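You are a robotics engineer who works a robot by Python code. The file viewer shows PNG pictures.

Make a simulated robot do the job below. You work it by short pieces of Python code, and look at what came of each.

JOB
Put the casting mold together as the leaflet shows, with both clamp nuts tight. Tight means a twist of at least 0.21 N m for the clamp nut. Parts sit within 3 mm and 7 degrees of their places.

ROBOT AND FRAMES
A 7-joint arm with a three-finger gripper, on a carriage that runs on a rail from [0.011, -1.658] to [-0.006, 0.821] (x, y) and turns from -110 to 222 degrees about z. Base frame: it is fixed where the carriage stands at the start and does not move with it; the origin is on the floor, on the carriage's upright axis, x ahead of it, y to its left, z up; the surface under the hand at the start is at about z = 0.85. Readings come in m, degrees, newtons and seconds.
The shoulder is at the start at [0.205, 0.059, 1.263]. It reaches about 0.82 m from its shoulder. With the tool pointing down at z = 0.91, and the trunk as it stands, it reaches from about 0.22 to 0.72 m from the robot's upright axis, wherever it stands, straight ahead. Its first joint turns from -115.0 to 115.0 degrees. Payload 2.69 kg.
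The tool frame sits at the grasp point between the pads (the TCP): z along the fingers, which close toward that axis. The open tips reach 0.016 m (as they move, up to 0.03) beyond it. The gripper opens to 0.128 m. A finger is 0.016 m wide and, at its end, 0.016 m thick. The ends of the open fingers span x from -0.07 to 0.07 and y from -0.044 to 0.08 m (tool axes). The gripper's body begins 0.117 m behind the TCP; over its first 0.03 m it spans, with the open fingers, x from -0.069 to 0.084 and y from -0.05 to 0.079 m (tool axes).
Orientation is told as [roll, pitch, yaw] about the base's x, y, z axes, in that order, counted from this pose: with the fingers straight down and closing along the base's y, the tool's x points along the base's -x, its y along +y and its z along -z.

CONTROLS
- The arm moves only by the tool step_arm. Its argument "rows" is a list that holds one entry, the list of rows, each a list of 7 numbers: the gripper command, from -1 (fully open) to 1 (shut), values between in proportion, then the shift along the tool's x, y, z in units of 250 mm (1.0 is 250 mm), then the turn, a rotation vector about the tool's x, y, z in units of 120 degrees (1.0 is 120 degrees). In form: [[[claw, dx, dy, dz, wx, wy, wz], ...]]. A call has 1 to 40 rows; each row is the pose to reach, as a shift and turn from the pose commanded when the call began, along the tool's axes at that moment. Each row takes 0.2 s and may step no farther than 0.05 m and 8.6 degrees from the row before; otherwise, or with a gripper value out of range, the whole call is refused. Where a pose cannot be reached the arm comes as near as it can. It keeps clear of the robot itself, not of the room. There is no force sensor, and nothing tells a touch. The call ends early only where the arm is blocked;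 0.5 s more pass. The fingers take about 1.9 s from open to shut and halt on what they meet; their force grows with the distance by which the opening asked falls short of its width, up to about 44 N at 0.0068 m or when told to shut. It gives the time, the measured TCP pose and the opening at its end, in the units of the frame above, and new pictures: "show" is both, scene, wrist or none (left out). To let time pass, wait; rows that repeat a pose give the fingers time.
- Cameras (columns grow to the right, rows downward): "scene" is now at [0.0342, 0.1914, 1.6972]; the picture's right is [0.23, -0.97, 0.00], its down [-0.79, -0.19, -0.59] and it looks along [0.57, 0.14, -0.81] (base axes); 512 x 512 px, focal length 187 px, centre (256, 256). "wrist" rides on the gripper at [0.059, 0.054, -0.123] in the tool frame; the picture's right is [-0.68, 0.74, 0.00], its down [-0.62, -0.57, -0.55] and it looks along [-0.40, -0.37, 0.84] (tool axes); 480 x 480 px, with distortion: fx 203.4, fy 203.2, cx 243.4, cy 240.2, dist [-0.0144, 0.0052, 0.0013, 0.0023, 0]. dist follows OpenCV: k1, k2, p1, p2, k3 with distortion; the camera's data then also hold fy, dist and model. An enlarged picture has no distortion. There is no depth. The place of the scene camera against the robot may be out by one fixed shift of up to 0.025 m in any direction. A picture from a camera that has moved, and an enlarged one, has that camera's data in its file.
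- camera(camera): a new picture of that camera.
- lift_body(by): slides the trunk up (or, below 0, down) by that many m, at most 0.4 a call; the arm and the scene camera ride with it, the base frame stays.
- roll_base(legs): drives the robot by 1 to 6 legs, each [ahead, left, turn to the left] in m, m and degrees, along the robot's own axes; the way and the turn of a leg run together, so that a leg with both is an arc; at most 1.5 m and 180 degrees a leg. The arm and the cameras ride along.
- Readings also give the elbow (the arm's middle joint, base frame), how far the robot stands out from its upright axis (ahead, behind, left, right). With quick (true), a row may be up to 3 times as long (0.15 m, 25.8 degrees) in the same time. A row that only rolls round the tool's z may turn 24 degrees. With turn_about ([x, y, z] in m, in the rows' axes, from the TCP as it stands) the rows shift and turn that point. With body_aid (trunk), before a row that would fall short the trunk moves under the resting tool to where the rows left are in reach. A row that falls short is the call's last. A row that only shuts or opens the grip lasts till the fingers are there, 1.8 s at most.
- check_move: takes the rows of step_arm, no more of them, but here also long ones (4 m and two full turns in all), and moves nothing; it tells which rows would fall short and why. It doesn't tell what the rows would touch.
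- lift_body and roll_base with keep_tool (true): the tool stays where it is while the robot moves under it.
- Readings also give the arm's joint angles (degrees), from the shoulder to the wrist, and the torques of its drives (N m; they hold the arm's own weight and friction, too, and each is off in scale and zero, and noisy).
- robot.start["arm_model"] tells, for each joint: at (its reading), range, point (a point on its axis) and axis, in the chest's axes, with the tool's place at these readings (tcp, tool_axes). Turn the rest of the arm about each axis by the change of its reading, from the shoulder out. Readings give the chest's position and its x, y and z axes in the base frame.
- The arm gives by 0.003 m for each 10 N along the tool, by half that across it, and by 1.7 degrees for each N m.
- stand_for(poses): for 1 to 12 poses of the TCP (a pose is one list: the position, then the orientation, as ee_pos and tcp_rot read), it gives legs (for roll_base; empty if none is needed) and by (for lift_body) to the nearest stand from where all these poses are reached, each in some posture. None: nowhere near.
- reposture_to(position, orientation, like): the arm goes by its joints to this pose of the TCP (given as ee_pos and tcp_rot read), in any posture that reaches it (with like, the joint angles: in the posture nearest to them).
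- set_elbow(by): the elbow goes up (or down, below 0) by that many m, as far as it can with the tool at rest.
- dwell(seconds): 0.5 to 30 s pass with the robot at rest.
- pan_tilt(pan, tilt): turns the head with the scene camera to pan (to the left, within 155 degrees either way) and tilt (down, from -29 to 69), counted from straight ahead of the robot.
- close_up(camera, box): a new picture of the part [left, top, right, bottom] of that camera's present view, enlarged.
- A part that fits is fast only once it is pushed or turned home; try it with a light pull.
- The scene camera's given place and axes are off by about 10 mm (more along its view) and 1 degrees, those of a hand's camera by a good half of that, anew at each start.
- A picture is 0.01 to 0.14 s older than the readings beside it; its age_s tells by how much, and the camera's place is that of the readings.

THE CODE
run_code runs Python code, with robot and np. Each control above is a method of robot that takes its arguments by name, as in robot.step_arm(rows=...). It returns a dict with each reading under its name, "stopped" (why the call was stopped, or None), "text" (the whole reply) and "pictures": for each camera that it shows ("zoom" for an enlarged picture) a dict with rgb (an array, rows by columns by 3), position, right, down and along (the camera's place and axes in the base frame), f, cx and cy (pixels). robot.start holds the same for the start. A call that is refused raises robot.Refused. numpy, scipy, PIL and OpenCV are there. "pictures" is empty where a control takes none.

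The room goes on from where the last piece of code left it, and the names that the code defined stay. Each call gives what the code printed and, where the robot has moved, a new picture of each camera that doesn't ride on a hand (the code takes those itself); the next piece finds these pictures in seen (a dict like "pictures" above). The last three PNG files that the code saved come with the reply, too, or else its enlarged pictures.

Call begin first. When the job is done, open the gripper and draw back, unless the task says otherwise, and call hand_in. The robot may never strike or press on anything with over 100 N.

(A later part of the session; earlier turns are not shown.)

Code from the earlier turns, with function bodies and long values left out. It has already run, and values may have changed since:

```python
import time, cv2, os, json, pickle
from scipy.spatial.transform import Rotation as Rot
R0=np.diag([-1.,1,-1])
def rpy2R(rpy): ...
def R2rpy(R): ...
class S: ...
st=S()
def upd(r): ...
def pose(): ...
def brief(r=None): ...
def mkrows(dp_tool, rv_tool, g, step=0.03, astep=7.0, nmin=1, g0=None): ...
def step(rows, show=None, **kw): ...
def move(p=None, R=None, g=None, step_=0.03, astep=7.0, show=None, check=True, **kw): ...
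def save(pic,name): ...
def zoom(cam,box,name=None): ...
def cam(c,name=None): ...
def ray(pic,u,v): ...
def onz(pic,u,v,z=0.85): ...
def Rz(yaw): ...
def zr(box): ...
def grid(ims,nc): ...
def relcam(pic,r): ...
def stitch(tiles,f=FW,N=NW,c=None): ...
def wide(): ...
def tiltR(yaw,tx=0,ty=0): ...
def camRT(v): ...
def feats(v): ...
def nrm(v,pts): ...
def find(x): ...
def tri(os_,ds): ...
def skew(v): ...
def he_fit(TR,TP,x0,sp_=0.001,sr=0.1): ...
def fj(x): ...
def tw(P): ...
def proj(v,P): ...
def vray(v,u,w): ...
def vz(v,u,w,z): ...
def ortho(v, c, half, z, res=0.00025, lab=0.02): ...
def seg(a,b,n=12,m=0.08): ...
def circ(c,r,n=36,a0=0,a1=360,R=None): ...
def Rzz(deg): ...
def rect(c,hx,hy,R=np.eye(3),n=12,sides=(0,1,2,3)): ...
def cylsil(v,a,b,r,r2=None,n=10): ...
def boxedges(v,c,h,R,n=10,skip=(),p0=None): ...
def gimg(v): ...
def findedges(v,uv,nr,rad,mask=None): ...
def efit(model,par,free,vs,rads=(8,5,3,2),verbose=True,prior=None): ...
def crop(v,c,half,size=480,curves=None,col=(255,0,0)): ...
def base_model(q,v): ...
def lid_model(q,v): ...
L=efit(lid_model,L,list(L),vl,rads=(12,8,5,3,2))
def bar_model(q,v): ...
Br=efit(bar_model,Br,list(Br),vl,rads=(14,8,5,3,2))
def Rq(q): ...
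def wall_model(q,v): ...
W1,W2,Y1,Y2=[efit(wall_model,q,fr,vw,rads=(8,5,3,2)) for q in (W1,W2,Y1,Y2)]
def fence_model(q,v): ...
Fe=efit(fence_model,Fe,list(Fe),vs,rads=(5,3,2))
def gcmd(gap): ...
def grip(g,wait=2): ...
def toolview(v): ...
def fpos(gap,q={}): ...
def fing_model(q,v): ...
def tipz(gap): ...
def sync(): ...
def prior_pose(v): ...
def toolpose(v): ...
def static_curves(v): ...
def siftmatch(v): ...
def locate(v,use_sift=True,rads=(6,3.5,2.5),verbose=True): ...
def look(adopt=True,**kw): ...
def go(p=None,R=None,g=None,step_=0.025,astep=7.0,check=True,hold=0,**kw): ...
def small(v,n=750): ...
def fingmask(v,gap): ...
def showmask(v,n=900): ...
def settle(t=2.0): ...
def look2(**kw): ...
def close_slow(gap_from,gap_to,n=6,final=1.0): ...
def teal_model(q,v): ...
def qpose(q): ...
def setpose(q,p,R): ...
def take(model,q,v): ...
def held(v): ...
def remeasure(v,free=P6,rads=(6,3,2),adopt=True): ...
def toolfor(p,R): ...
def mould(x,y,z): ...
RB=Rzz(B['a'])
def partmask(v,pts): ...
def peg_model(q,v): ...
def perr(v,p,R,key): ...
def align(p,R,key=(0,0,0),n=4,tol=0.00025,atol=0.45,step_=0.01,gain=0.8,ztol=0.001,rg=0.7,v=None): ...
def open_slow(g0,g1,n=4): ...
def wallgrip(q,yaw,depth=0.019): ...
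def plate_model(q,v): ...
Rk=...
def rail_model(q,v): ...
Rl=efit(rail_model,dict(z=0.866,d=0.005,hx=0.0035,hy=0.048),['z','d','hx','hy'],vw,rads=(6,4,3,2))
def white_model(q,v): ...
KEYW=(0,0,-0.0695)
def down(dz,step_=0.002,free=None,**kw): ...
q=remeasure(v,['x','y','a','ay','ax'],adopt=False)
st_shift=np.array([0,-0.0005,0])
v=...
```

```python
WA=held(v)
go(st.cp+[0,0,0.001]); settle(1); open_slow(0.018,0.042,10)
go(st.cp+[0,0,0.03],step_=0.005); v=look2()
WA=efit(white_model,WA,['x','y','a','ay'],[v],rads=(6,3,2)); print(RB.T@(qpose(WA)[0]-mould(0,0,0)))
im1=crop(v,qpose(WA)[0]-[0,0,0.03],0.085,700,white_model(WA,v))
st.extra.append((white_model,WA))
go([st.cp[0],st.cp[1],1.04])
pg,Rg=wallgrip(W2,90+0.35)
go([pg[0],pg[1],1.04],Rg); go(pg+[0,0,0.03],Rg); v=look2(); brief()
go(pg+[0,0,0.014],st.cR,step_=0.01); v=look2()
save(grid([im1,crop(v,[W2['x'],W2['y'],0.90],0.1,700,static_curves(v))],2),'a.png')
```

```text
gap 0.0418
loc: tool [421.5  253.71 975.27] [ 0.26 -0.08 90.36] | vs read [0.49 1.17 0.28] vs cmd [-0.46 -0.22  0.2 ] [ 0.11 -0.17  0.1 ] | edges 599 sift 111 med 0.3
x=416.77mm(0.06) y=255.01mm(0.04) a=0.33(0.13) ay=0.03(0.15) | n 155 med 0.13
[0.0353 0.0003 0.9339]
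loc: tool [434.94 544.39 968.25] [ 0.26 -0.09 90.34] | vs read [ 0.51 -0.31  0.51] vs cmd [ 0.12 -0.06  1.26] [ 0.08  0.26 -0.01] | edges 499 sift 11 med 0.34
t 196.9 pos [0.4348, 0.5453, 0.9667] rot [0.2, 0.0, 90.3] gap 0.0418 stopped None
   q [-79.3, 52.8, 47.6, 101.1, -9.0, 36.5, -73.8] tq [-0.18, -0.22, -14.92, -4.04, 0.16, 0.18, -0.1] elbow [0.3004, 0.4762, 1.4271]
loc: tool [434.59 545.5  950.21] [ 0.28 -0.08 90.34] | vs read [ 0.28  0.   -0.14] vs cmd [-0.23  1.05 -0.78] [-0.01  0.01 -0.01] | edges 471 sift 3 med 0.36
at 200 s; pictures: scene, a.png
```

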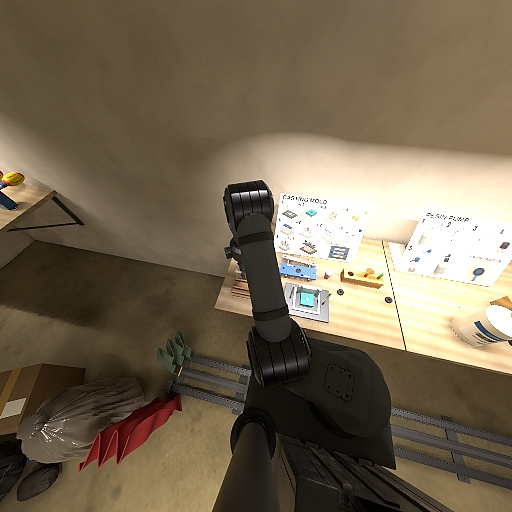

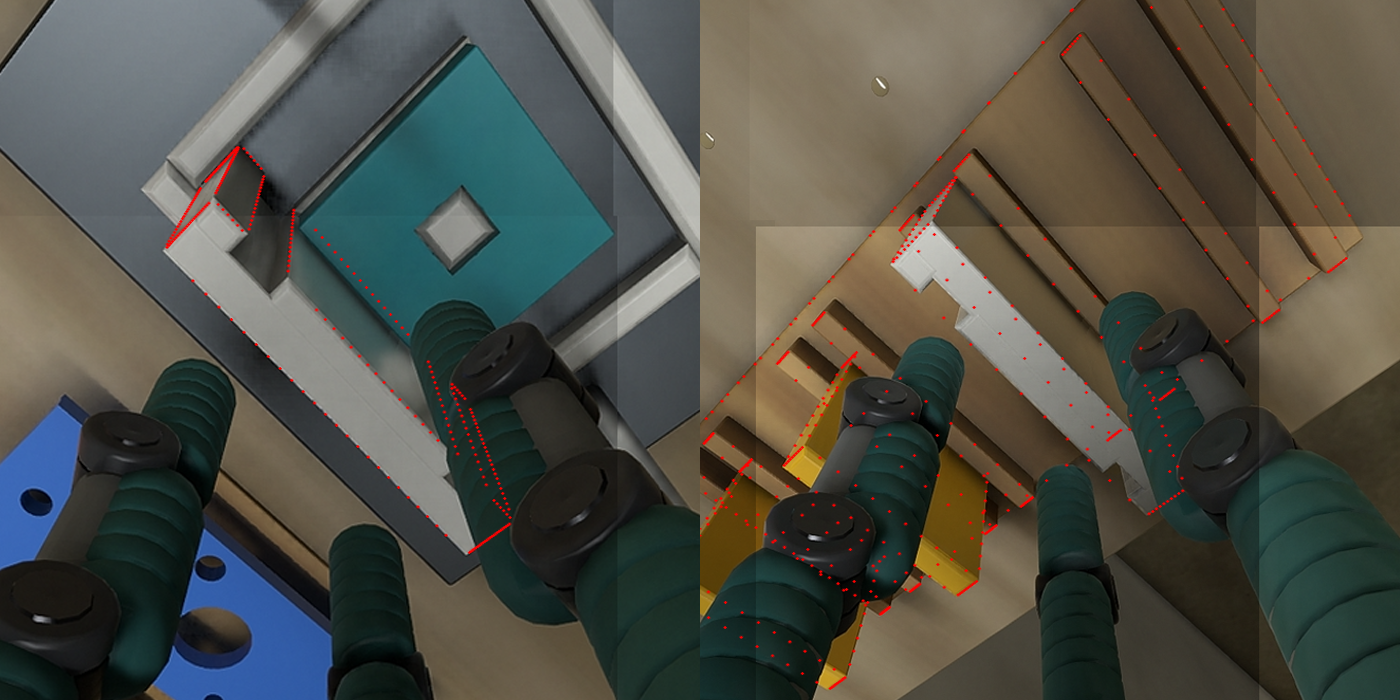

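```python
go(pg+[0,-0.0003,0],st.cR,step_=0.006); v=look2()
st.extra=[e for e in st.extra if e[1] is not W2]
close_slow(0.042,0.018,6)
v=look2(); q=efit(white_model,dict(W2,side=1,h=0.0695,hx=0.00695,hy=0.048),['x','y','a','ay'],[v],rads=(8,4,3,2)); take(white_model,q,v)
go(st.cp+[0,0,0.025],step_=0.005); go([st.cp[0],st.cp[1],1.085])
p,R=toolfor(mould(-0.0354,0,0.9339),RB); print(p,R2rpy(R))
go([p[0]+0.03,p[1]+0.02,1.085],R); v=look2(); q=remeasure(v,['x','y','a','ay','ax']); brief()
save(crop(v,qpose(q)[0]-[0,0,0.03],0.085,900,st.hm(q,v)),'a.png')
```

```text
loc: tool [435.02 543.36 937.62] [ 0.26 -0.09 90.34] | vs read [-0.56 -0.44  0.28] vs cmd [ 0.2  -0.79  0.64] [ 0.01 -0.01 -0.  ] | edges 456 sift 1 med 0.39
gap 0.0234 -> 0.0234
loc: tool [434.92 543.43 937.53] [ 0.32 -0.09 90.33] | vs read [-0.53 -0.47  0.4 ] vs cmd [-0.11  0.07 -0.1 ] [ 0.    0.05 -0.01] | edges 391 sift 2 med 0.39
x=430.29mm(0.15) y=544.76mm(0.05) a=-0.15(0.29) ay=-0.64(0.15) | n 117 med 0.25
in hand [-1.34  4.56 11.57] [ -0.09  -0.96 -90.48]
[0.3509 0.253  0.9454] [ 0.9556 -0.0974 90.8192]
loc: tool [ 382.05  271.67 1084.3 ] [ 0.87  0.03 90.88] | vs read [-0.18 -0.34  0.11] vs cmd [ 1.16 -1.29 -0.7 ] [-0.13 -0.09  0.06] | edges 651 sift 151 med 0.3
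x=376.85mm(0.12) y=272.88mm(0.05) a=0.76(0.19) ay=0.32(0.10) ax=-0.15(0.07) | n 119 med 0.11
in hand [-1.3   5.   11.57] [ -0.11  -0.54 -90.11]
t 215.2 pos [0.382, 0.273, 1.0835] rot [0.7, 0.0, 91.0] gap 0.0234 stopped None
   q [-61.0, 79.3, 13.7, 131.6, -11.1, 41.2, -119.8] tq [0.07, -0.51, -9.38, -4.05, 0.09, 0.21, -0.09] elbow [0.2318, 0.3224, 1.5344]
at 215 s; pictures: scene, a.png
```

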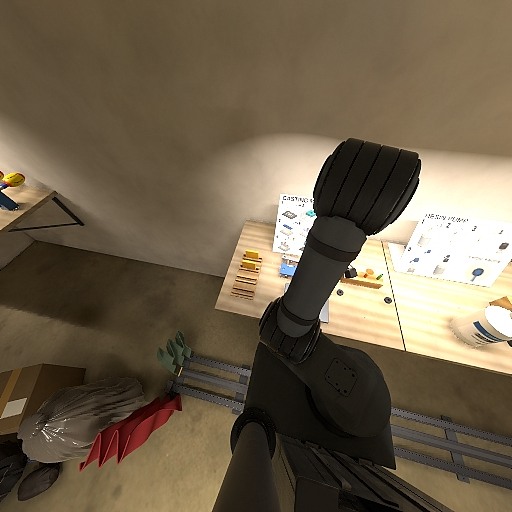

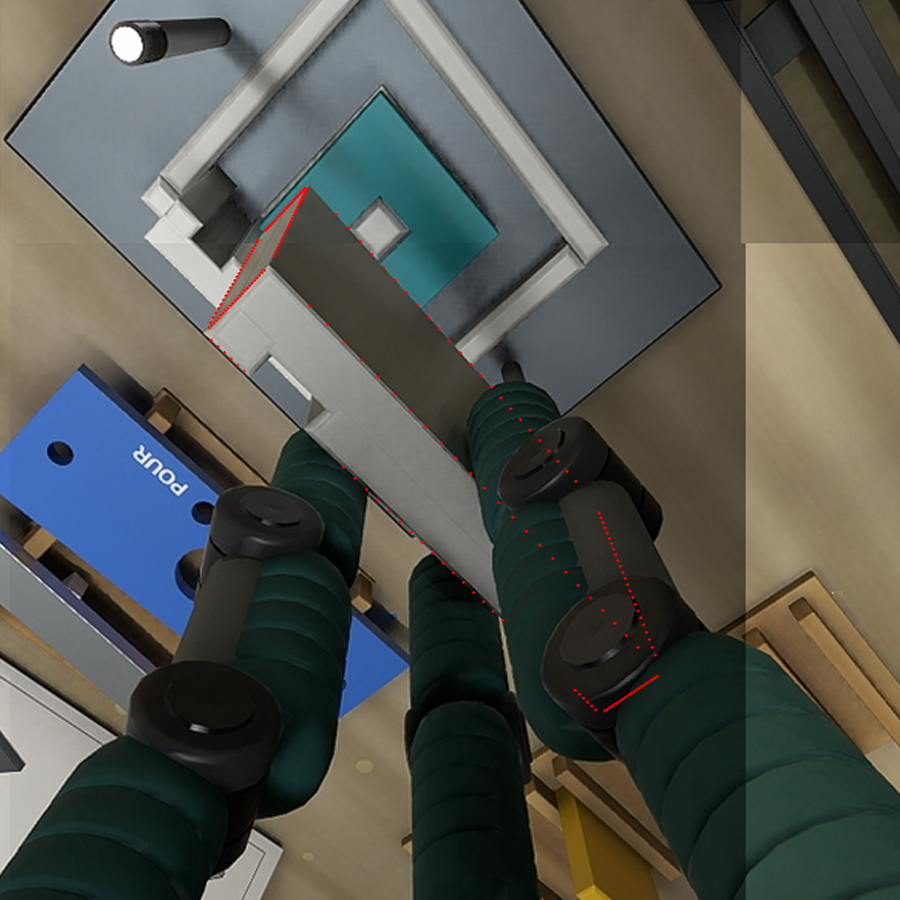

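```python
p,R=toolfor(mould(-0.0356,0,0.9339),RB)
go([p[0],p[1],1.085],R); go(p+[0,0,0.04],R,step_=0.015); v=look2(); brief(); q=remeasure(v,['x','y','a','ay','ax'])
v=align(mould(-0.0356,0,0.9339+0.028),RB,key=KEYW,v=v,n=3,tol=0.00045,gain=0.7)
ep,er=perr(v,mould(-0.0356,0,0.9339+0.028),RB,KEYW)
if np.abs(ep[:2]).max()<0.0007:
    go(st.cp-[0,0,0.015],step_=0.003)
    v=align(mould(-0.0354,0.0001,0.9339+0.013),RB,key=KEYW,n=3,tol=0.00035,gain=0.6)
q=remeasure(v,['x','y','a','ay','ax'],adopt=False)
save(crop(v,qpose(q)[0]-[0,0.02,0.06],0.06,800,st.hm(q,v)),'a.png')
```

```text
loc: tool [350.16 254.38 985.07] [ 0.42 -0.04 90.42] | vs read [0.24 0.72 0.02] vs cmd [-0.88  1.42 -0.35] [-0.07 -0.12 -0.04] | edges 662 sift 42 med 0.28
t 220.5 pos [0.3497, 0.2536, 0.9849] rot [0.5, -0.1, 90.4] gap 0.0234 stopped None
   q [-64.1, 89.2, 31.2, 140.4, -3.0, 10.2, -117.9] tq [-0.06, -0.33, -10.46, -1.67, 0.07, 0.19, -0.1] elbow [0.291, 0.2828, 1.4905]
x=345.07mm(0.17) y=255.64mm(0.06) a=0.37(0.23) ay=-0.02(0.12) ax=-0.07(0.08) | n 120 med 0.18
in hand [-1.29  5.   11.57] [ -0.11  -0.44 -90.05]
  part err mm [-0.83  1.31 11.63] deg [-0.07 -0.02  0.03] | vs read [0.2 0.7 0. ]
  part err mm [ 0.13 -0.02  0.86] deg [-0.05 -0.03  0.03] | vs read [-0.3  0.1 -0.1]
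  part err mm [-0.53  0.38  1.62] deg [-0.04 -0.03  0.03] | vs read [ 0.5 -0.1  0.2]
  part err mm [-0.66  0.41 -0.29] deg [-0.04 -0.04  0.04] | vs read [ 1.2 -0.1 -0.4]
  part err mm [-0.69  0.41 -0.29] deg [-0.04 -0.04  0.04] | vs read [ 1.2 -0.1 -0.4]
  part err mm [-0.35 -0.56 -0.61] deg [-0.04 -0.04  0.03] | vs read [0.7 0.1 0.4]
x=345.65mm(0.12) y=253.79mm(0.06) a=0.49(0.19) ay=-0.13(0.11) ax=0.05(0.09) | n 119 med 0.21
at 234 s; pictures: scene, a.png
```

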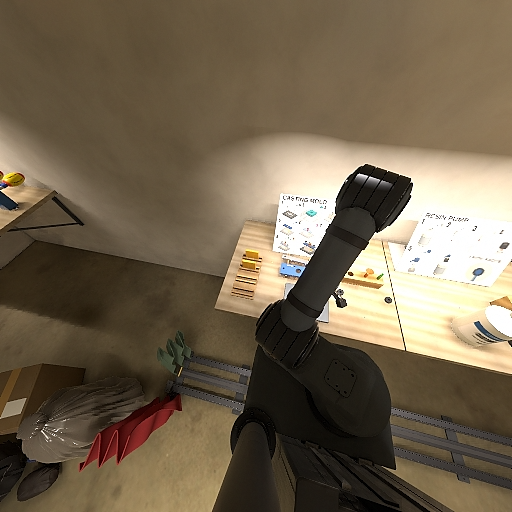

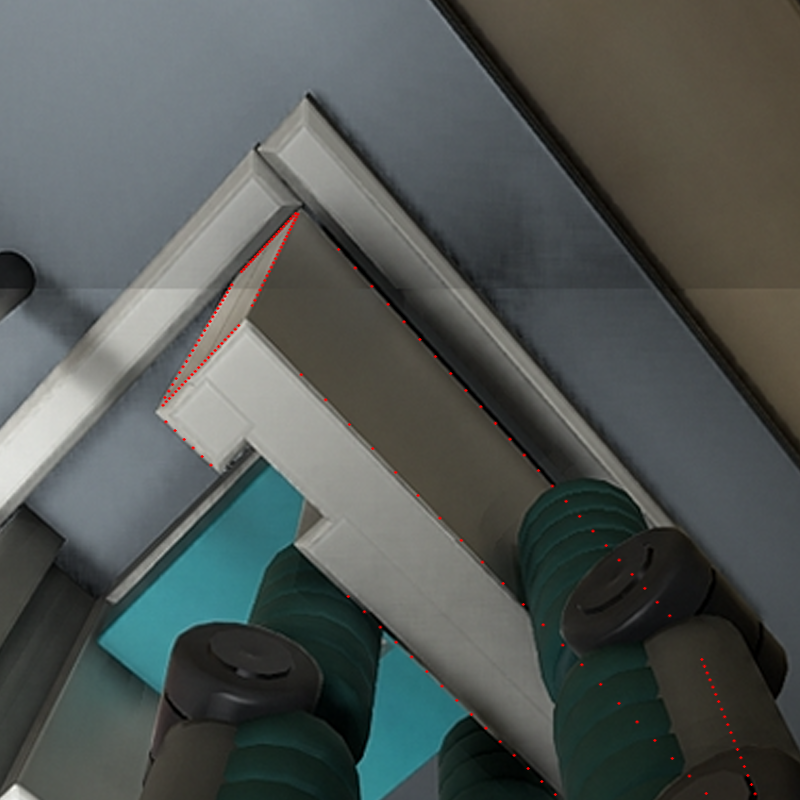

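```python
go(st.cp+[0.0002,0.0003,-0.002])
v=down(0.004)
if (v['tp']-st.cp)[2]<0.0018:
    v=down(0.005)
    for i in range(4):
        if (v['tp']-st.cp)[2]<0.0014: v=down(0.001)
q=remeasure(v,['x','y','a','ay','ax'],adopt=False)
save(crop(v,qpose(q)[0]-[0,0.02,0.06],0.06,600,st.hm(q,v)),'a.png')
```

```text
down: tool vs cmd [ 0.54 -0.24  0.42] part(mould frame) [-35.06  -0.35 940.72] tq [-0.22, -0.2, -11.24, -1.11, 0.07, 0.22, -0.05] gap 0.0234
  down: tool vs cmd [ 0.52 -0.06  0.27] part(mould frame) [-35.08  -0.18 935.56] tq [-0.06, -0.08, -11.42, -1.26, 0.12, 0.18, -0.08] gap 0.0234
  down: tool vs cmd [1.   0.2  1.11] part(mould frame) [-34.63   0.09 935.42] tq [0.21, -0.44, -11.83, -2.57, 0.09, -0.37, -0.12] gap 0.0234
  down: tool vs cmd [0.8  0.12 0.44] part(mould frame) [-34.8    0.01 933.74] tq [-0.18, -0.54, -11.71, -1.65, 0.08, 0.03, -0.13] gap 0.0234
  down: tool vs cmd [ 0.82 -0.44  1.56] part(mould frame) [-34.81  -0.53 933.87] tq [0.95, -0.98, -11.0, -0.45, 0.61, -0.4, -0.3] gap 0.0234
x=346.56mm(0.14) y=253.78mm(0.07) a=0.31(0.22) ay=1.01(0.12) ax=-0.07(0.09) | n 118 med 0.25
at 248 s; pictures: scene, a.png
```

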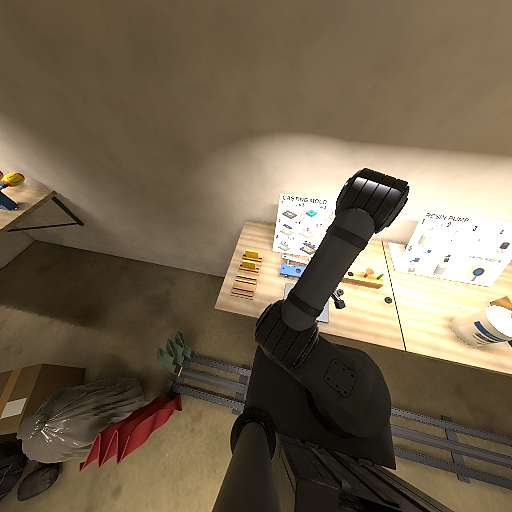

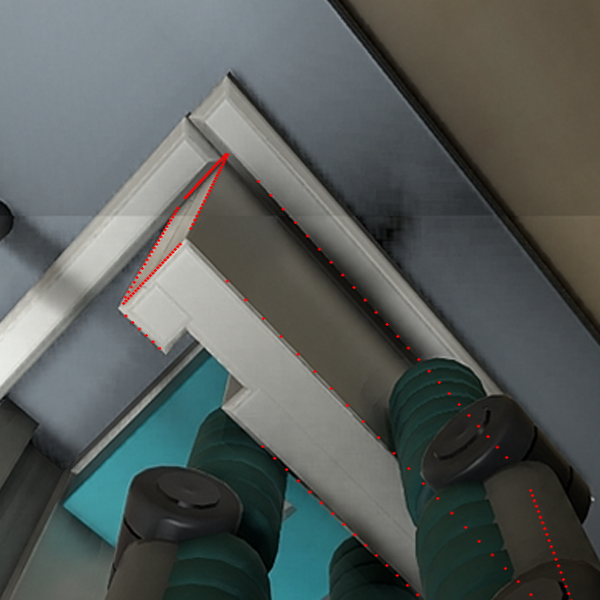

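```python
WB=held(v); WB['z']=0.9339
go(st.cp+[0,0,0.0012]); settle(1); open_slow(0.018,0.042,10)
go(st.cp+[0,0,0.03],step_=0.005); go([st.cp[0]+0.01,st.cp[1],1.03],step_=0.015)
grip(gcmd(0.1))
go([0.46,0.25,1.03],Rz(43)); va=look2()
go([0.40,0.31,1.03],Rz(120)); vb=look2(); brief()
WA=efit(white_model,WA,['x','y','a','ay'],[va,vb],rads=(6,3,2)); WB=efit(white_model,dict(WB,ay=0),['x','y','a','ay'],[va,vb],rads=(6,3,2))
for W in (WA,WB): print(RB.T@(qpose(W)[0]-mould(0,0,0)))
save(grid([crop(x_,mould(0,0,0.92),0.075,750,white_model(WA,x_)+white_model(WB,x_)) for x_ in (va,vb)],2),'a.png')
```

```text
gap 0.0427
loc: tool [ 462.12  249.39 1028.56] [ 0.17 -0.19 43.19] | vs read [0.29 0.63 0.12] vs cmd [ 2.12 -0.61 -1.44] [ 0.26 -0.02  0.19] | edges 902 sift 340 med 0.2
loc: tool [ 399.07  311.5  1031.17] [  0.36   0.06 119.89] | vs read [ 0.49  0.1  -0.24] vs cmd [-0.93  1.5   1.17] [-0.23  0.29 -0.11] | edges 1126 sift 35 med 0.3
t 265.8 pos [0.3986, 0.3112, 1.0317] rot [0.2, 0.0, 119.9] gap 0.1001 stopped None
   q [-59.4, 68.1, 22.3, 135.0, -7.2, 26.5, -135.2] tq [-0.21, 0.02, -9.85, -3.27, 0.08, 0.17, -0.14] elbow [0.2768, 0.3318, 1.5118]
x=416.71mm(0.04) y=254.89mm(0.05) a=0.35(0.06) ay=0.08(0.07) | n 453 med 0.34
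x=346.46mm(0.03) y=253.89mm(0.03) a=0.36(0.05) ay=0.08(0.06) | n 395 med 0.24
[0.0352 0.0002 0.9339]
[-0.0351 -0.0004  0.9339]
at 266 s; pictures: scene, a.png
```

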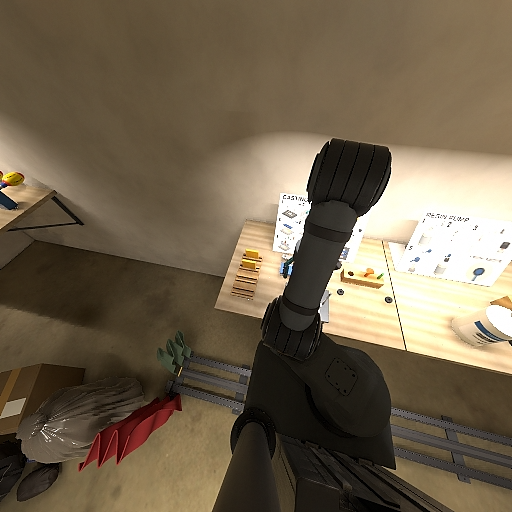

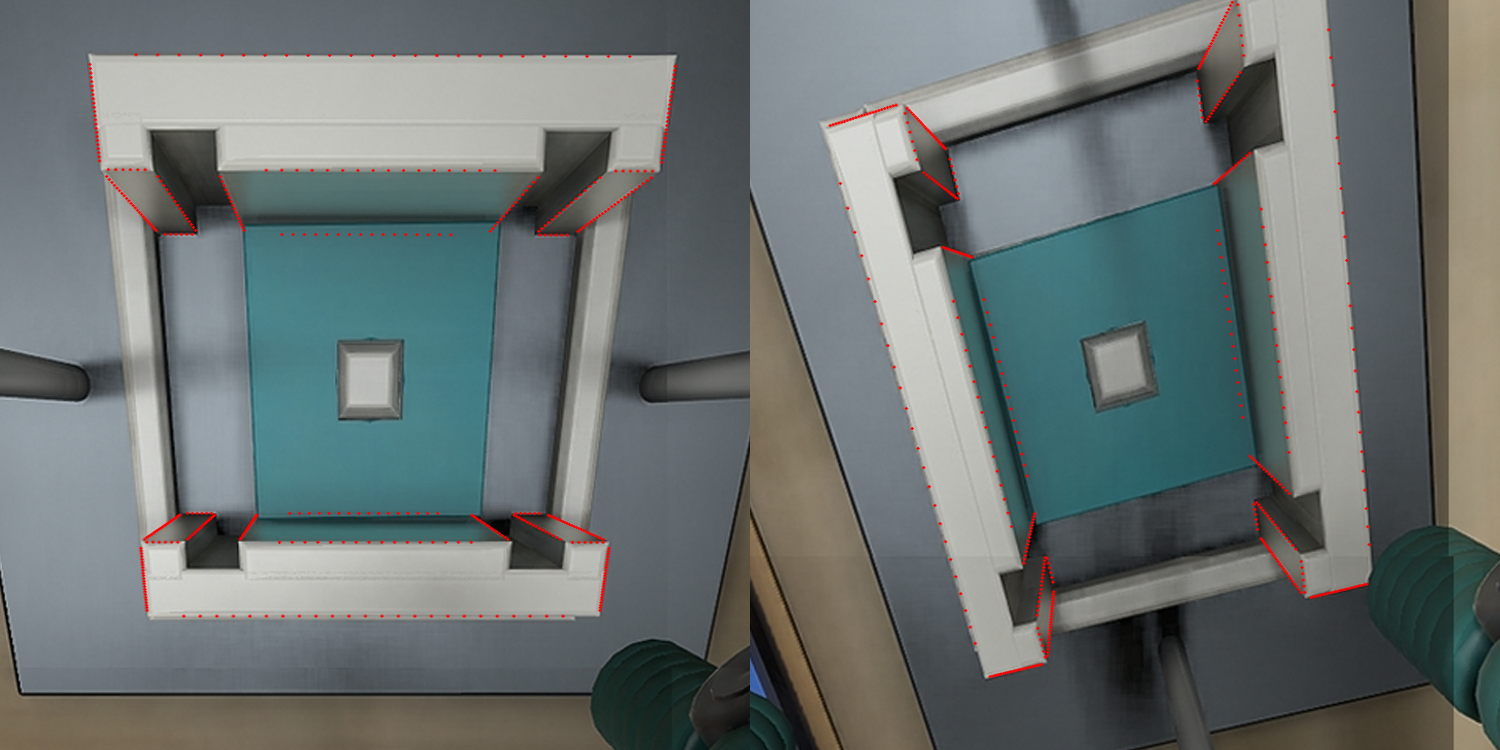

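```python
st.fence=False
st.extra=[(lid_model,L),(bar_model,Br),(wall_model,Y1),(wall_model,Y2),(plate_model,Rk),(rail_model,Rl),(white_model,WA),(white_model,WB)]
def outer_model(q,v): return rect(mould(0,0,Fe['zf']),Fe['ox'],Fe['oy'],RB,16)
st.extra.append((outer_model,None))
pg,Rg=wallgrip(Y1,90+0.4,depth=0.015)
grip(gcmd(0.038))
go([pg[0],pg[1],1.04],Rg); go(pg+[0,0,0.03],Rg); v=look2()
go(pg+[0,0,0.014],st.cR,step_=0.01); v=look2()
go(pg,st.cR,step_=0.006); v=look2()
st.extra=[e for e in st.extra if e[1] is not Y1]
close_slow(0.038,0.013,6)
v=look2(); q=efit(wall_model,dict(Y1,h=0.0675),['x','y','a','ay'],[v],rads=(8,4,3,2)); take(wall_model,q,v)
go(st.cp+[0,0,0.025],step_=0.005); go([st.cp[0],st.cp[1],1.085])
def yel_model(q,v):
    R=Rq(q); top=np.array([q['x'],q['y'],q['z']])
    return boxedges(v,top-R@[0,0,q['h']/2],[q['hx'],q['hy'],q['h']/2],R,n=24)
st.hm=yel_model
v=look2(); q=remeasure(v,['x','y','a','ay','ax']); brief()
save(crop(v,qpose(q)[0]-[0,0,0.03],0.06,900,st.hm(q,v)),'a.png')
```

```text
loc: tool [501.13 543.33 971.68] [-0.18 -0.25 90.36] | vs read [ 1.29 -0.09  0.69] vs cmd [ 2.05 -1.59  1.67] [ 0.25 -0.18 -0.04] | edges 499 sift 13 med 0.34
loc: tool [498.28 545.78 954.18] [-0.2  -0.27 90.37] | vs read [0.54 0.03 0.26] vs cmd [-0.8   0.86  0.17] [ 0.02 -0.02  0.01] | edges 484 sift 7 med 0.36
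loc: tool [498.53 544.81 940.19] [-0.15 -0.23 90.38] | vs read [ 0.33  0.59 -0.16] vs cmd [-0.55 -0.11  0.18] [-0.04  0.04  0.01] | edges 455 sift 6 med 0.4
gap 0.0187 -> 0.0187
loc: tool [498.56 544.77 940.1 ] [-0.15 -0.25 90.37] | vs read [ 0.33  0.55 -0.04] vs cmd [ 0.03 -0.04 -0.09] [ 0.03  0.01 -0.01] | edges 373 sift 7 med 0.39
x=494.56mm(0.24) y=544.93mm(0.10) a=0.02(0.53) ay=-0.62(0.41) | n 50 med 0.18
in hand [-0.11  4.04 15.08] [ -0.25  -0.48 -90.35]
loc: tool [ 498.89  543.98 1083.87] [-0.13 -0.28 90.39] | vs read [ 1.13 -0.32  0.93] vs cmd [ 0.34 -0.8  -1.13] [0.03 0.02 0.02] | edges 557 sift 32 med 0.28
x=494.65mm(0.11) y=544.10mm(0.06) a=0.30(0.24) ay=-0.55(0.11) ax=0.03(0.08) | n 131 med 0.15
in hand [-0.08  4.28 15.07] [ -0.25  -0.42 -90.09]
t 289.3 pos [0.4987, 0.5451, 1.0834] rot [-0.2, -0.3, 90.5] gap 0.0179 stopped None
   q [-64.6, 38.0, 37.3, 87.7, -17.2, 64.1, -81.6] tq [-0.38, -0.07, -14.86, -5.11, 0.1, 0.2, -0.06] elbow [0.3092, 0.4509, 1.469]
at 289 s; pictures: scene, a.png
```

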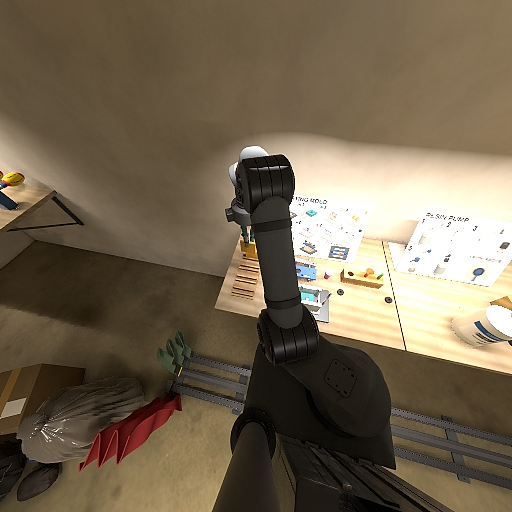

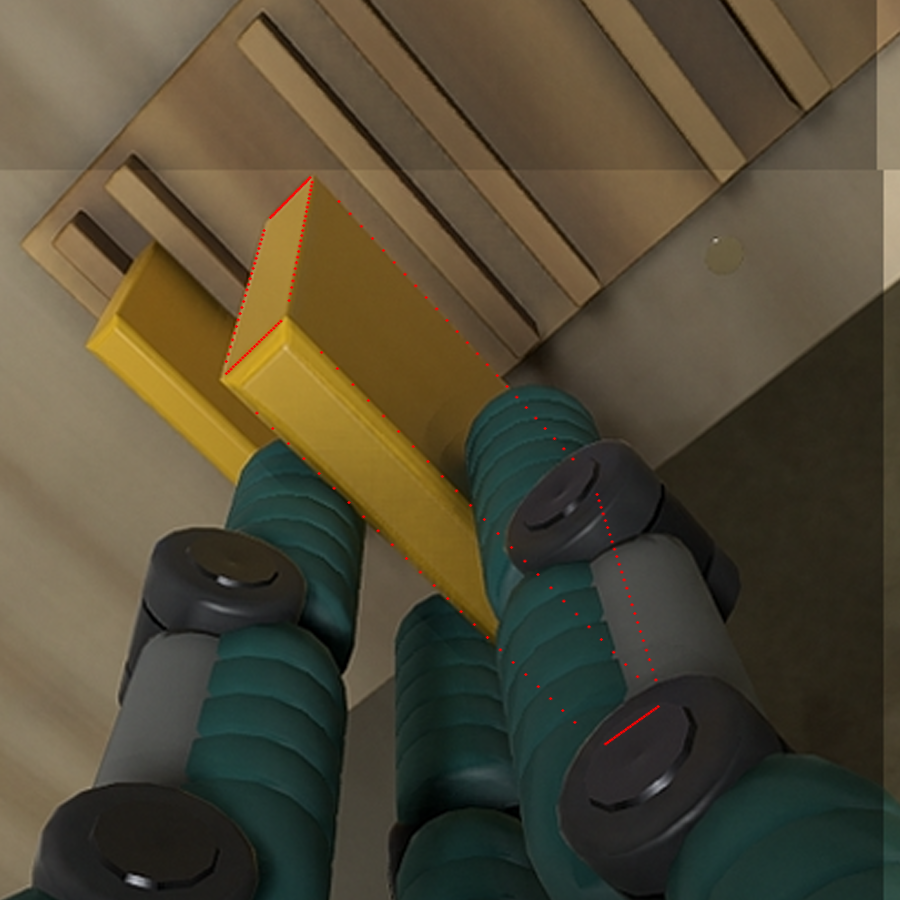

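```python
KEYY=(0,0,-0.0686); RY=RB@Rzz(-90+0.4)
tY=lambda dz,s=-1: mould(0.00005,s*0.0335-0.0001,0.9330+dz)
p,R=toolfor(tY(0.09),RY); print(p,R2rpy(R))
go([p[0],p[1],1.085],R); brief(); v=look2(); q=remeasure(v,['x','y','a','ay','ax'])
go(*toolfor(tY(0.082),RY),step_=0.01)
v=align(tY(0.0735),RY,key=KEYY,n=4,tol=0.0003,gain=0.6); brief()
q=remeasure(v,['x','y','a','ay','ax'],adopt=False)
save(crop(v,tY(0)+[0,0,0.01],0.06,1000,st.hm(q,v)),'a.png')
```

```text
[0.3817 0.2165 1.038 ] [ 0.4244 -0.2483  0.8321]
t 292.5 pos [0.3814, 0.2185, 1.0861] rot [0.7, -0.2, 0.7] gap 0.0179 stopped None
   q [-61.5, 90.9, 15.9, 126.2, -10.5, 44.2, -42.8] tq [-0.3, -0.71, -10.15, -4.26, 0.05, 0.12, -0.02] elbow [0.2318, 0.3017, 1.53]
loc: tool [ 381.22  219.24 1086.58] [ 0.51 -0.13  0.89] | vs read [0.11 0.72 0.83] vs cmd [-0.48  2.77  1.58] [0.09 0.12 0.06] | edges 752 sift 85 med 0.29
x=381.15mm(0.06) y=223.47mm(0.11) a=-89.85(0.26) ay=0.31(0.12) ax=0.03(0.08) | n 131 med 0.19
in hand [ 0.03  4.1  15.07] [ -0.09  -0.2  -90.74]
  part err mm [ 0.49 -1.85  7.19] deg [-0.21 -0.09 -0.05] | vs read [ 0.4 -0.4  0.3]
  part err mm [ 0.2  -0.98  0.22] deg [-0.2  -0.09 -0.03] | vs read [ 0.9  0.5 -0.5]
  part err mm [ 0.02  0.04 -0.04] deg [-0.2  -0.11 -0.04] | vs read [ 0.2  0.3 -0.6]
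t 303.3 pos [0.3823, 0.2162, 1.022] rot [0.1, -0.2, 1.5] gap 0.0179 stopped None
   q [-63.4, 92.6, 27.3, 129.2, -6.5, 26.9, -38.1] tq [-0.2, -0.34, -11.28, -3.18, 0.12, 0.18, -0.09] elbow [0.272, 0.2781, 1.5009]
x=381.61mm(0.06) y=221.26mm(0.13) a=-89.35(0.35) ay=-0.24(0.13) ax=-0.98(0.11) | n 117 med 0.41
at 303 s; pictures: scene, a.png
```

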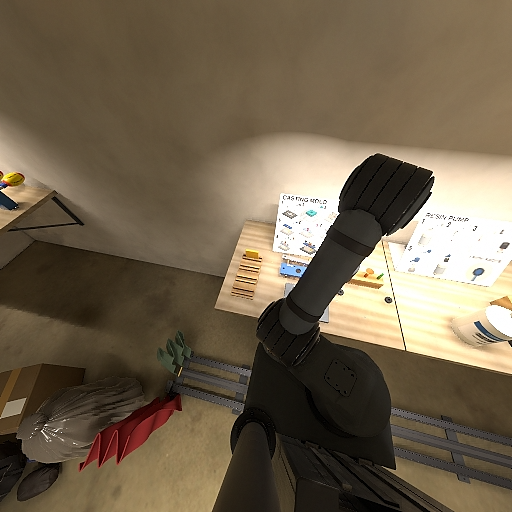

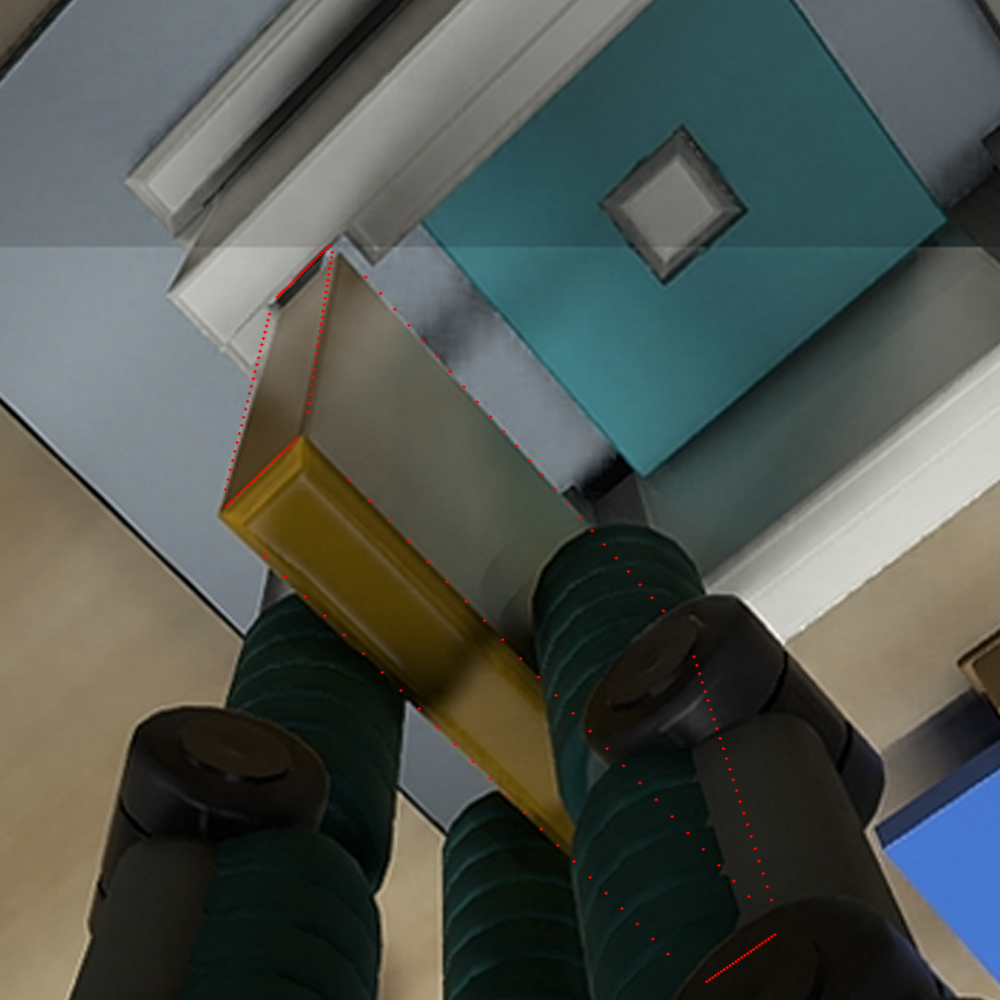

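```python
def sharp(v,P,half_px=42):
    # six-fold enlarged picture round the world point P, with the pose of the located view v
    uv=proj(v,P); u=(uv[0]-v['cx'])/v['f']*203.4+243.4; w=(uv[1]-v['cy'])/v['f']*203.2+240.2
    u=np.clip(u,half_px,480-half_px); w=np.clip(w,half_px,480-half_px)
    z=zoom('wrist',[u-half_px,w-half_px,u+half_px,w+half_px]); z.update(R=v['R'],p=v['p'],tp=v['tp'],tR=v['tR'],k=1.5,mask=None); return z
def draw(z,curves,s=2,col=(255,0,0)):
    im=cv2.resize(z['rgb'],None,fx=s,fy=s,interpolation=cv2.INTER_CUBIC)
    for cu in curves:
        if not np.isfinite(cu).all(): continue
        for q in proj(z,cu)*s-0.5:
            if np.abs(q).max()<1e4: cv2.circle(im,(int(q[0]*16),int(q[1]*16)),14,col,-1,cv2.LINE_AA,4)
    return im
st.hp=np.array([-0.08,4.28,15.07])*1e-3; st.hR=R0@Rot.from_euler('xyz',[-0.25,-0.42,-90.09],degrees=True).as_matrix()
q=held(v); print(perr(v,tY(0.0735),RY,KEYY))
z=sharp(v,tY(0)+[-0.018,0,0.025])
save(draw(z,yel_model(q,z)+white_model(WB,z)),'a.png')
```

```text
(array([-0., -0., -0.]), array([-0.419 ,  0.0453,  0.6107]))
at 303 s; pictures: a.png
```

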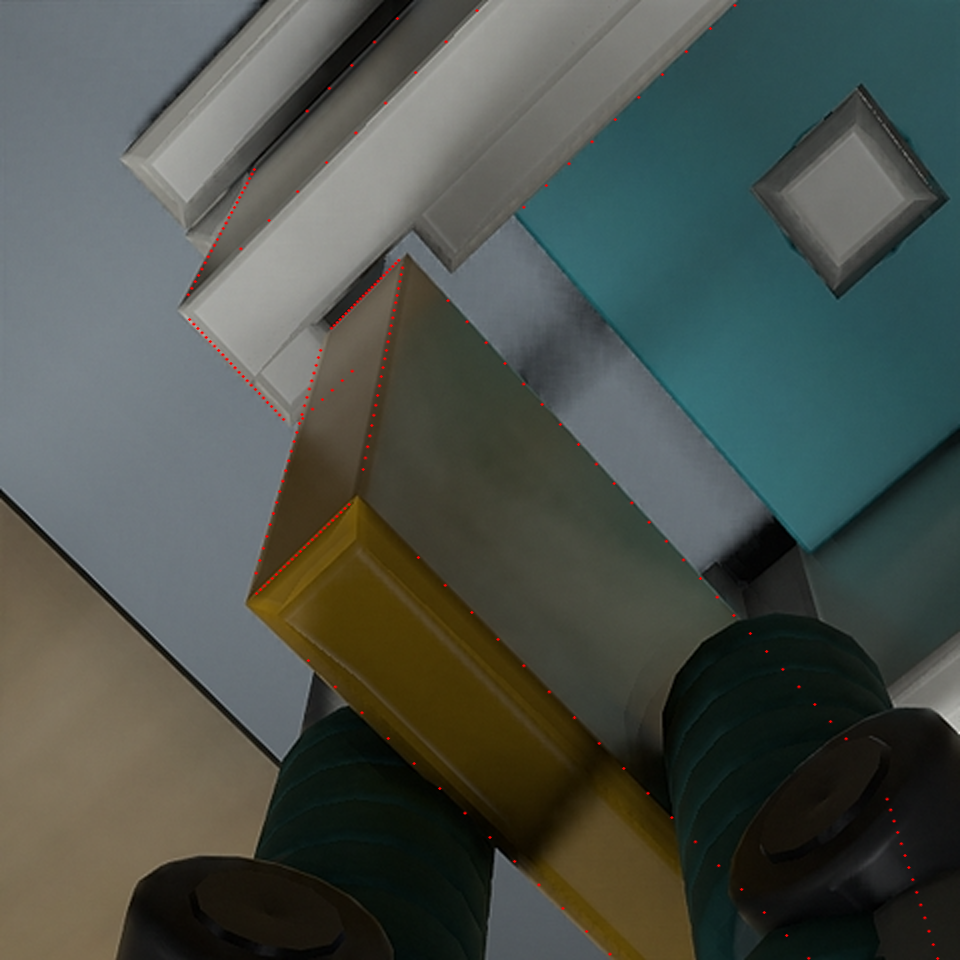

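```python
v=align(tY(0.0735),RY,key=KEYY,n=4,tol=0.00035,gain=0.6,atol=0.4,v=v)
v=down(0.006)
z=sharp(v,tY(0)+[-0.018,0,0.025]); save(draw(z,yel_model(held(v),z)),'a.png')
```

```text
part err mm [-0.05 -0.04 -0.04] deg [-0.42  0.05  0.61] | vs read [ 0.2  0.3 -0.6]
  part err mm [-0.45 -0.14  0.74] deg [-0.43  0.05  0.1 ] | vs read [0.6 0.5 0.9]
  part err mm [-0.41  0.2  -0.58] deg [0.06 0.16 0.1 ] | vs read [-0.2 -0.4  0.8]
  part err mm [0.55 0.42 0.37] deg [0.06 0.17 0.1 ] | vs read [ 0.3 -0.1  0.4]
  part err mm [-0.39  0.18  0.18] deg [0.06 0.16 0.11] | vs read [-0.   0.6  1.1]
  down: tool vs cmd [ 0.43 -0.97 -0.26] part(mould frame) [   0.28  -34.46 1000.42] tq [-0.16, -0.1, -11.26, -3.4, 0.08, 0.17, -0.09] gap 0.0179
at 317 s; pictures: scene, a.png
```

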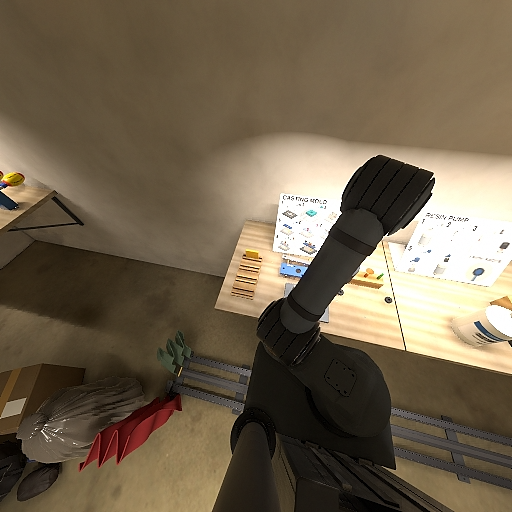

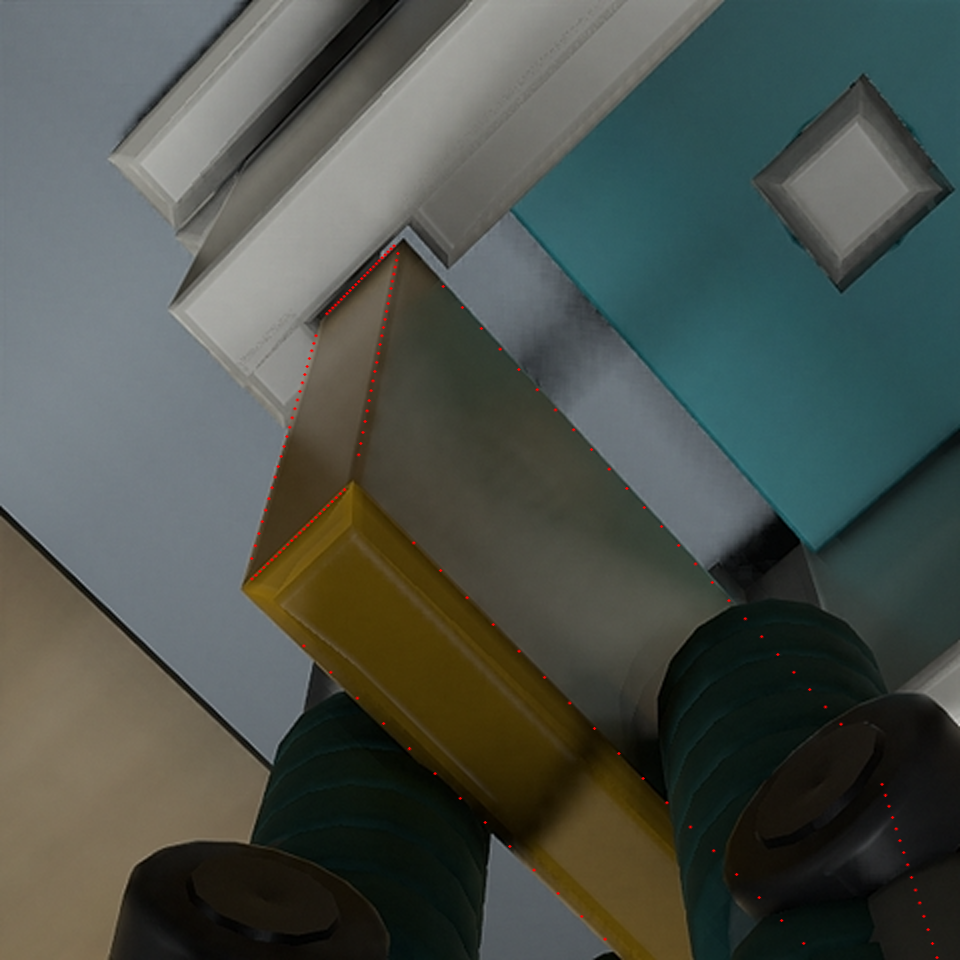

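```python
def slide(target,R,key,dzs,gain=0.5,lim=0.0018,v=None):
    for dz in dzs:
        ep,er=perr(v,target,R,key); c=-gain*ep; c[2]=0
        go(st.cp+c-[0,0,0.0005],hold=0); v=down(dz-0.0005)
        if (v['tp']-st.cp)[2]>lim: print('held up'); break
    return v
v=slide(tY(0),RY,(0,0,-0.034),[0.005,0.008,0.012,0.014,0.010,0.008,0.006],v=v)
print(perr(v,tY(0),RY,KEYY))
save(crop(v,tY(0),0.06,800,yel_model(held(v),v)),'a.png')
```

```text
down: tool vs cmd [ 0.5  -0.18 -0.3 ] part(mould frame) [  0.3  -33.27 995.38] tq [-0.16, -0.28, -11.25, -2.85, 0.11, 0.23, -0.14] gap 0.0179
  down: tool vs cmd [ 0.63 -0.96  0.02] part(mould frame) [  0.34 -34.22 987.7 ] tq [-0.03, -0.53, -11.29, -3.09, 0.11, 0.14, -0.11] gap 0.0179
  down: tool vs cmd [ 0.75 -0.53  0.67] part(mould frame) [  0.35 -33.5  976.35] tq [-0.12, -0.37, -11.61, -2.81, 0.08, 0.16, -0.07] gap 0.0179
  down: tool vs cmd [ 0.28 -0.84  0.37] part(mould frame) [ -0.18 -33.88 962.05] tq [0.03, -0.39, -12.14, -2.63, 0.15, 0.19, -0.05] gap 0.0179
  down: tool vs cmd [ 0.04 -1.06 -0.56] part(mould frame) [ -0.26 -33.97 951.12] tq [0.02, -0.3, -12.25, -2.68, 0.09, 0.18, -0.08] gap 0.0179
  down: tool vs cmd [ 0.74 -0.59 -0.53] part(mould frame) [  0.63 -33.35 943.14] tq [-0.53, -0.38, -12.42, -1.67, 0.14, 0.3, -0.13] gap 0.0179
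  down: tool vs cmd [ 0.15 -1.03  0.17] part(mould frame) [ -0.21 -33.9  937.85] tq [0.15, 0.11, -12.88, -2.31, 0.09, 0.14, -0.11] gap 0.0179
(array([-0.0004, -0.0002,  0.0049]), array([0.0727, 0.1342, 0.1278]))
at 344 s; pictures: scene, a.png
```

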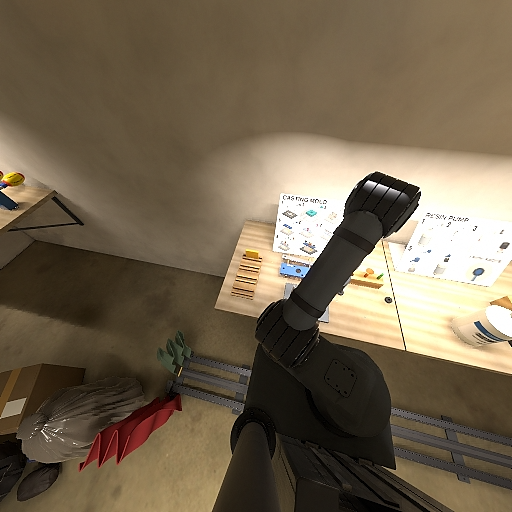

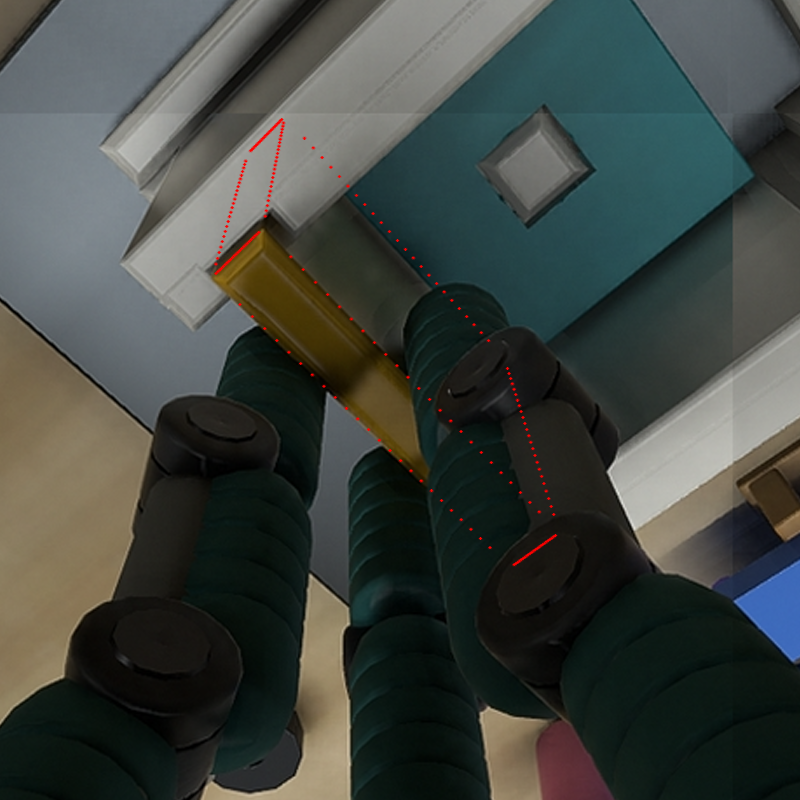

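```python
v=down(0.004)
for i in range(3):
    if (v['tp']-st.cp)[2]<0.0012: v=down(0.001)
YA=held(v); print(YA['z'])
if YA['z']<0.9342:
    go(st.cp+[0,0,0.001]); settle(1); open_slow(0.013,0.025,3)
    go(st.cp+[0,0,0.025],step_=0.004); go([st.cp[0],st.cp[1],1.04],step_=0.015)
    v=look2(); save(crop(v,mould(0,0,0.93),0.07,800,yel_model(YA,v)),'a.png')
```

```text
down: tool vs cmd [ 0.27 -0.97  0.94] part(mould frame) [ -0.08 -33.85 934.62] tq [0.31, -0.39, -12.27, -2.04, 0.15, 0.2, -0.12] gap 0.0179
  down: tool vs cmd [ 0.13 -0.94  0.32] part(mould frame) [ -0.22 -33.82 932.99] tq [0.02, 0.01, -12.22, -1.93, 0.11, 0.2, -0.11] gap 0.0179
  down: tool vs cmd [ 0.04 -0.58  1.27] part(mould frame) [ -0.28 -33.49 932.94] tq [-0.68, -0.84, -11.42, -1.5, 0.16, 0.37, -0.09] gap 0.0179
0.9329392966062595
gap 0.0246
loc: tool [ 380.79  216.17 1040.02] [ 0.62 -0.06  0.93] | vs read [0.51 0.3  0.81] vs cmd [-0.55 -1.01  0.02] [ 0.13  0.03 -0.01] | edges 608 sift 100 med 0.32
at 360 s; pictures: scene, a.png
```

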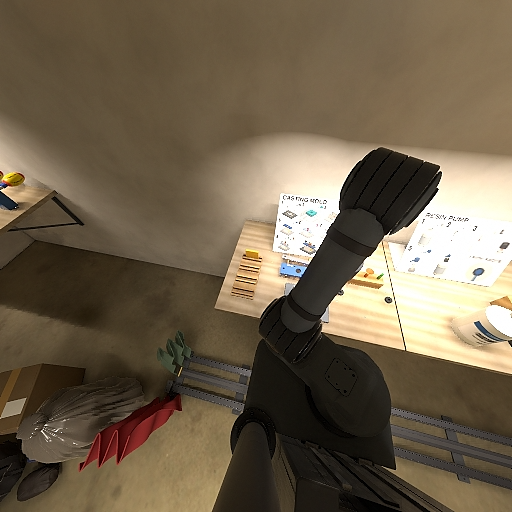

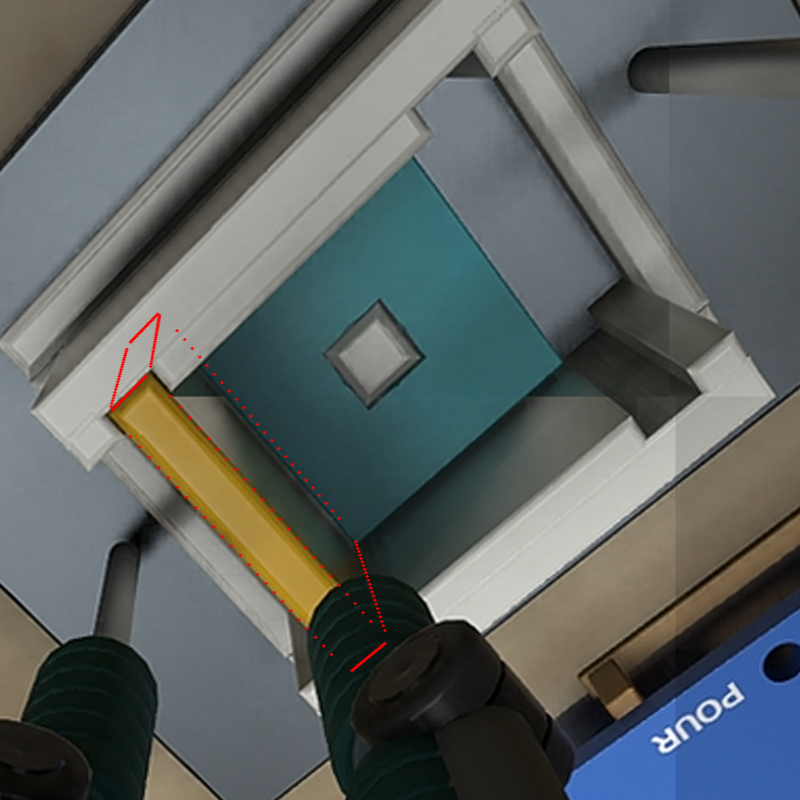

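```python
v_a=v
go([0.42,0.30,1.05],Rz(-60)); v_b=look2()
WA=efit(white_model,WA,['x','y','a','ay'],[v_a,v_b],rads=(4,3,2)); WB=efit(white_model,WB,['x','y','a','ay'],[v_a,v_b],rads=(4,3,2))
for W in (WA,WB): print(RB.T@(qpose(W)[0]-mould(0,0,0)))
st.extra=[(lid_model,L),(bar_model,Br),(wall_model,Y2),(plate_model,Rk),(rail_model,Rl),(white_model,WA),(white_model,WB),(outer_model,None)]
pg,Rg=wallgrip(Y2,-90+0.4,depth=0.015)
grip(gcmd(0.038))
go([pg[0],pg[1],1.04],Rg); go(pg+[0,0,0.03],Rg); v=look2()
go(pg+[0,0,0.014],Rg,step_=0.01); v=look2()
go(pg,st.cR,step_=0.006); v=look2(); brief()
save(crop(v,[Y2['x'],Y2['y'],0.90],0.08,800,static_curves(v)),'a.png')
```

```text
loc: tool [ 419.24  300.94 1050.38] [  0.06  -0.23 -59.8 ] | vs read [ 0.44 -0.15 -0.74] vs cmd [-0.76  0.94  0.38] [-0.17 -0.16  0.2 ] | edges 613 sift 79 med 0.28
x=417.04mm(0.09) y=254.86mm(0.06) a=0.80(0.13) ay=0.06(0.14) | n 276 med 0.28
x=346.21mm(0.07) y=254.10mm(0.06) a=0.06(0.10) ay=-0.05(0.09) | n 292 med 0.25
[0.0355 0.0002 0.9339]
[-0.0353 -0.0001  0.9339]
loc: tool [557.32 545.03 970.12] [  0.1   -0.01 -89.73] | vs read [ 0.63 -0.24 -0.57] vs cmd [ 1.85 -0.27  0.25] [-0.01 -0.1  -0.13] | edges 472 sift 0 med 0.31
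loc: tool [555.95 545.7  954.46] [  0.06  -0.01 -89.73] | vs read [ 0.09 -0.35 -0.01] vs cmd [0.47 0.41 0.59] [-0.01 -0.06 -0.13] | edges 480 sift 2 med 0.36
loc: tool [554.49 545.07 939.25] [  0.16   0.   -89.72] | vs read [ 0.71 -0.97  0.  ] vs cmd [-0.98 -0.23 -0.62] [ 0.01 -0.1   0.01] | edges 497 sift 2 med 0.38
t 378.3 pos [0.5538, 0.5446, 0.9392] rot [0.1, 0.0, -89.8] gap 0.0381 stopped None
   q [-67.9, 45.0, 65.3, 67.2, -14.7, 55.3, 97.6] tq [-0.34, -0.05, -17.84, -5.05, 0.09, 0.14, -0.08] elbow [0.3741, 0.4665, 1.3506]
at 378 s; pictures: scene, a.png
```

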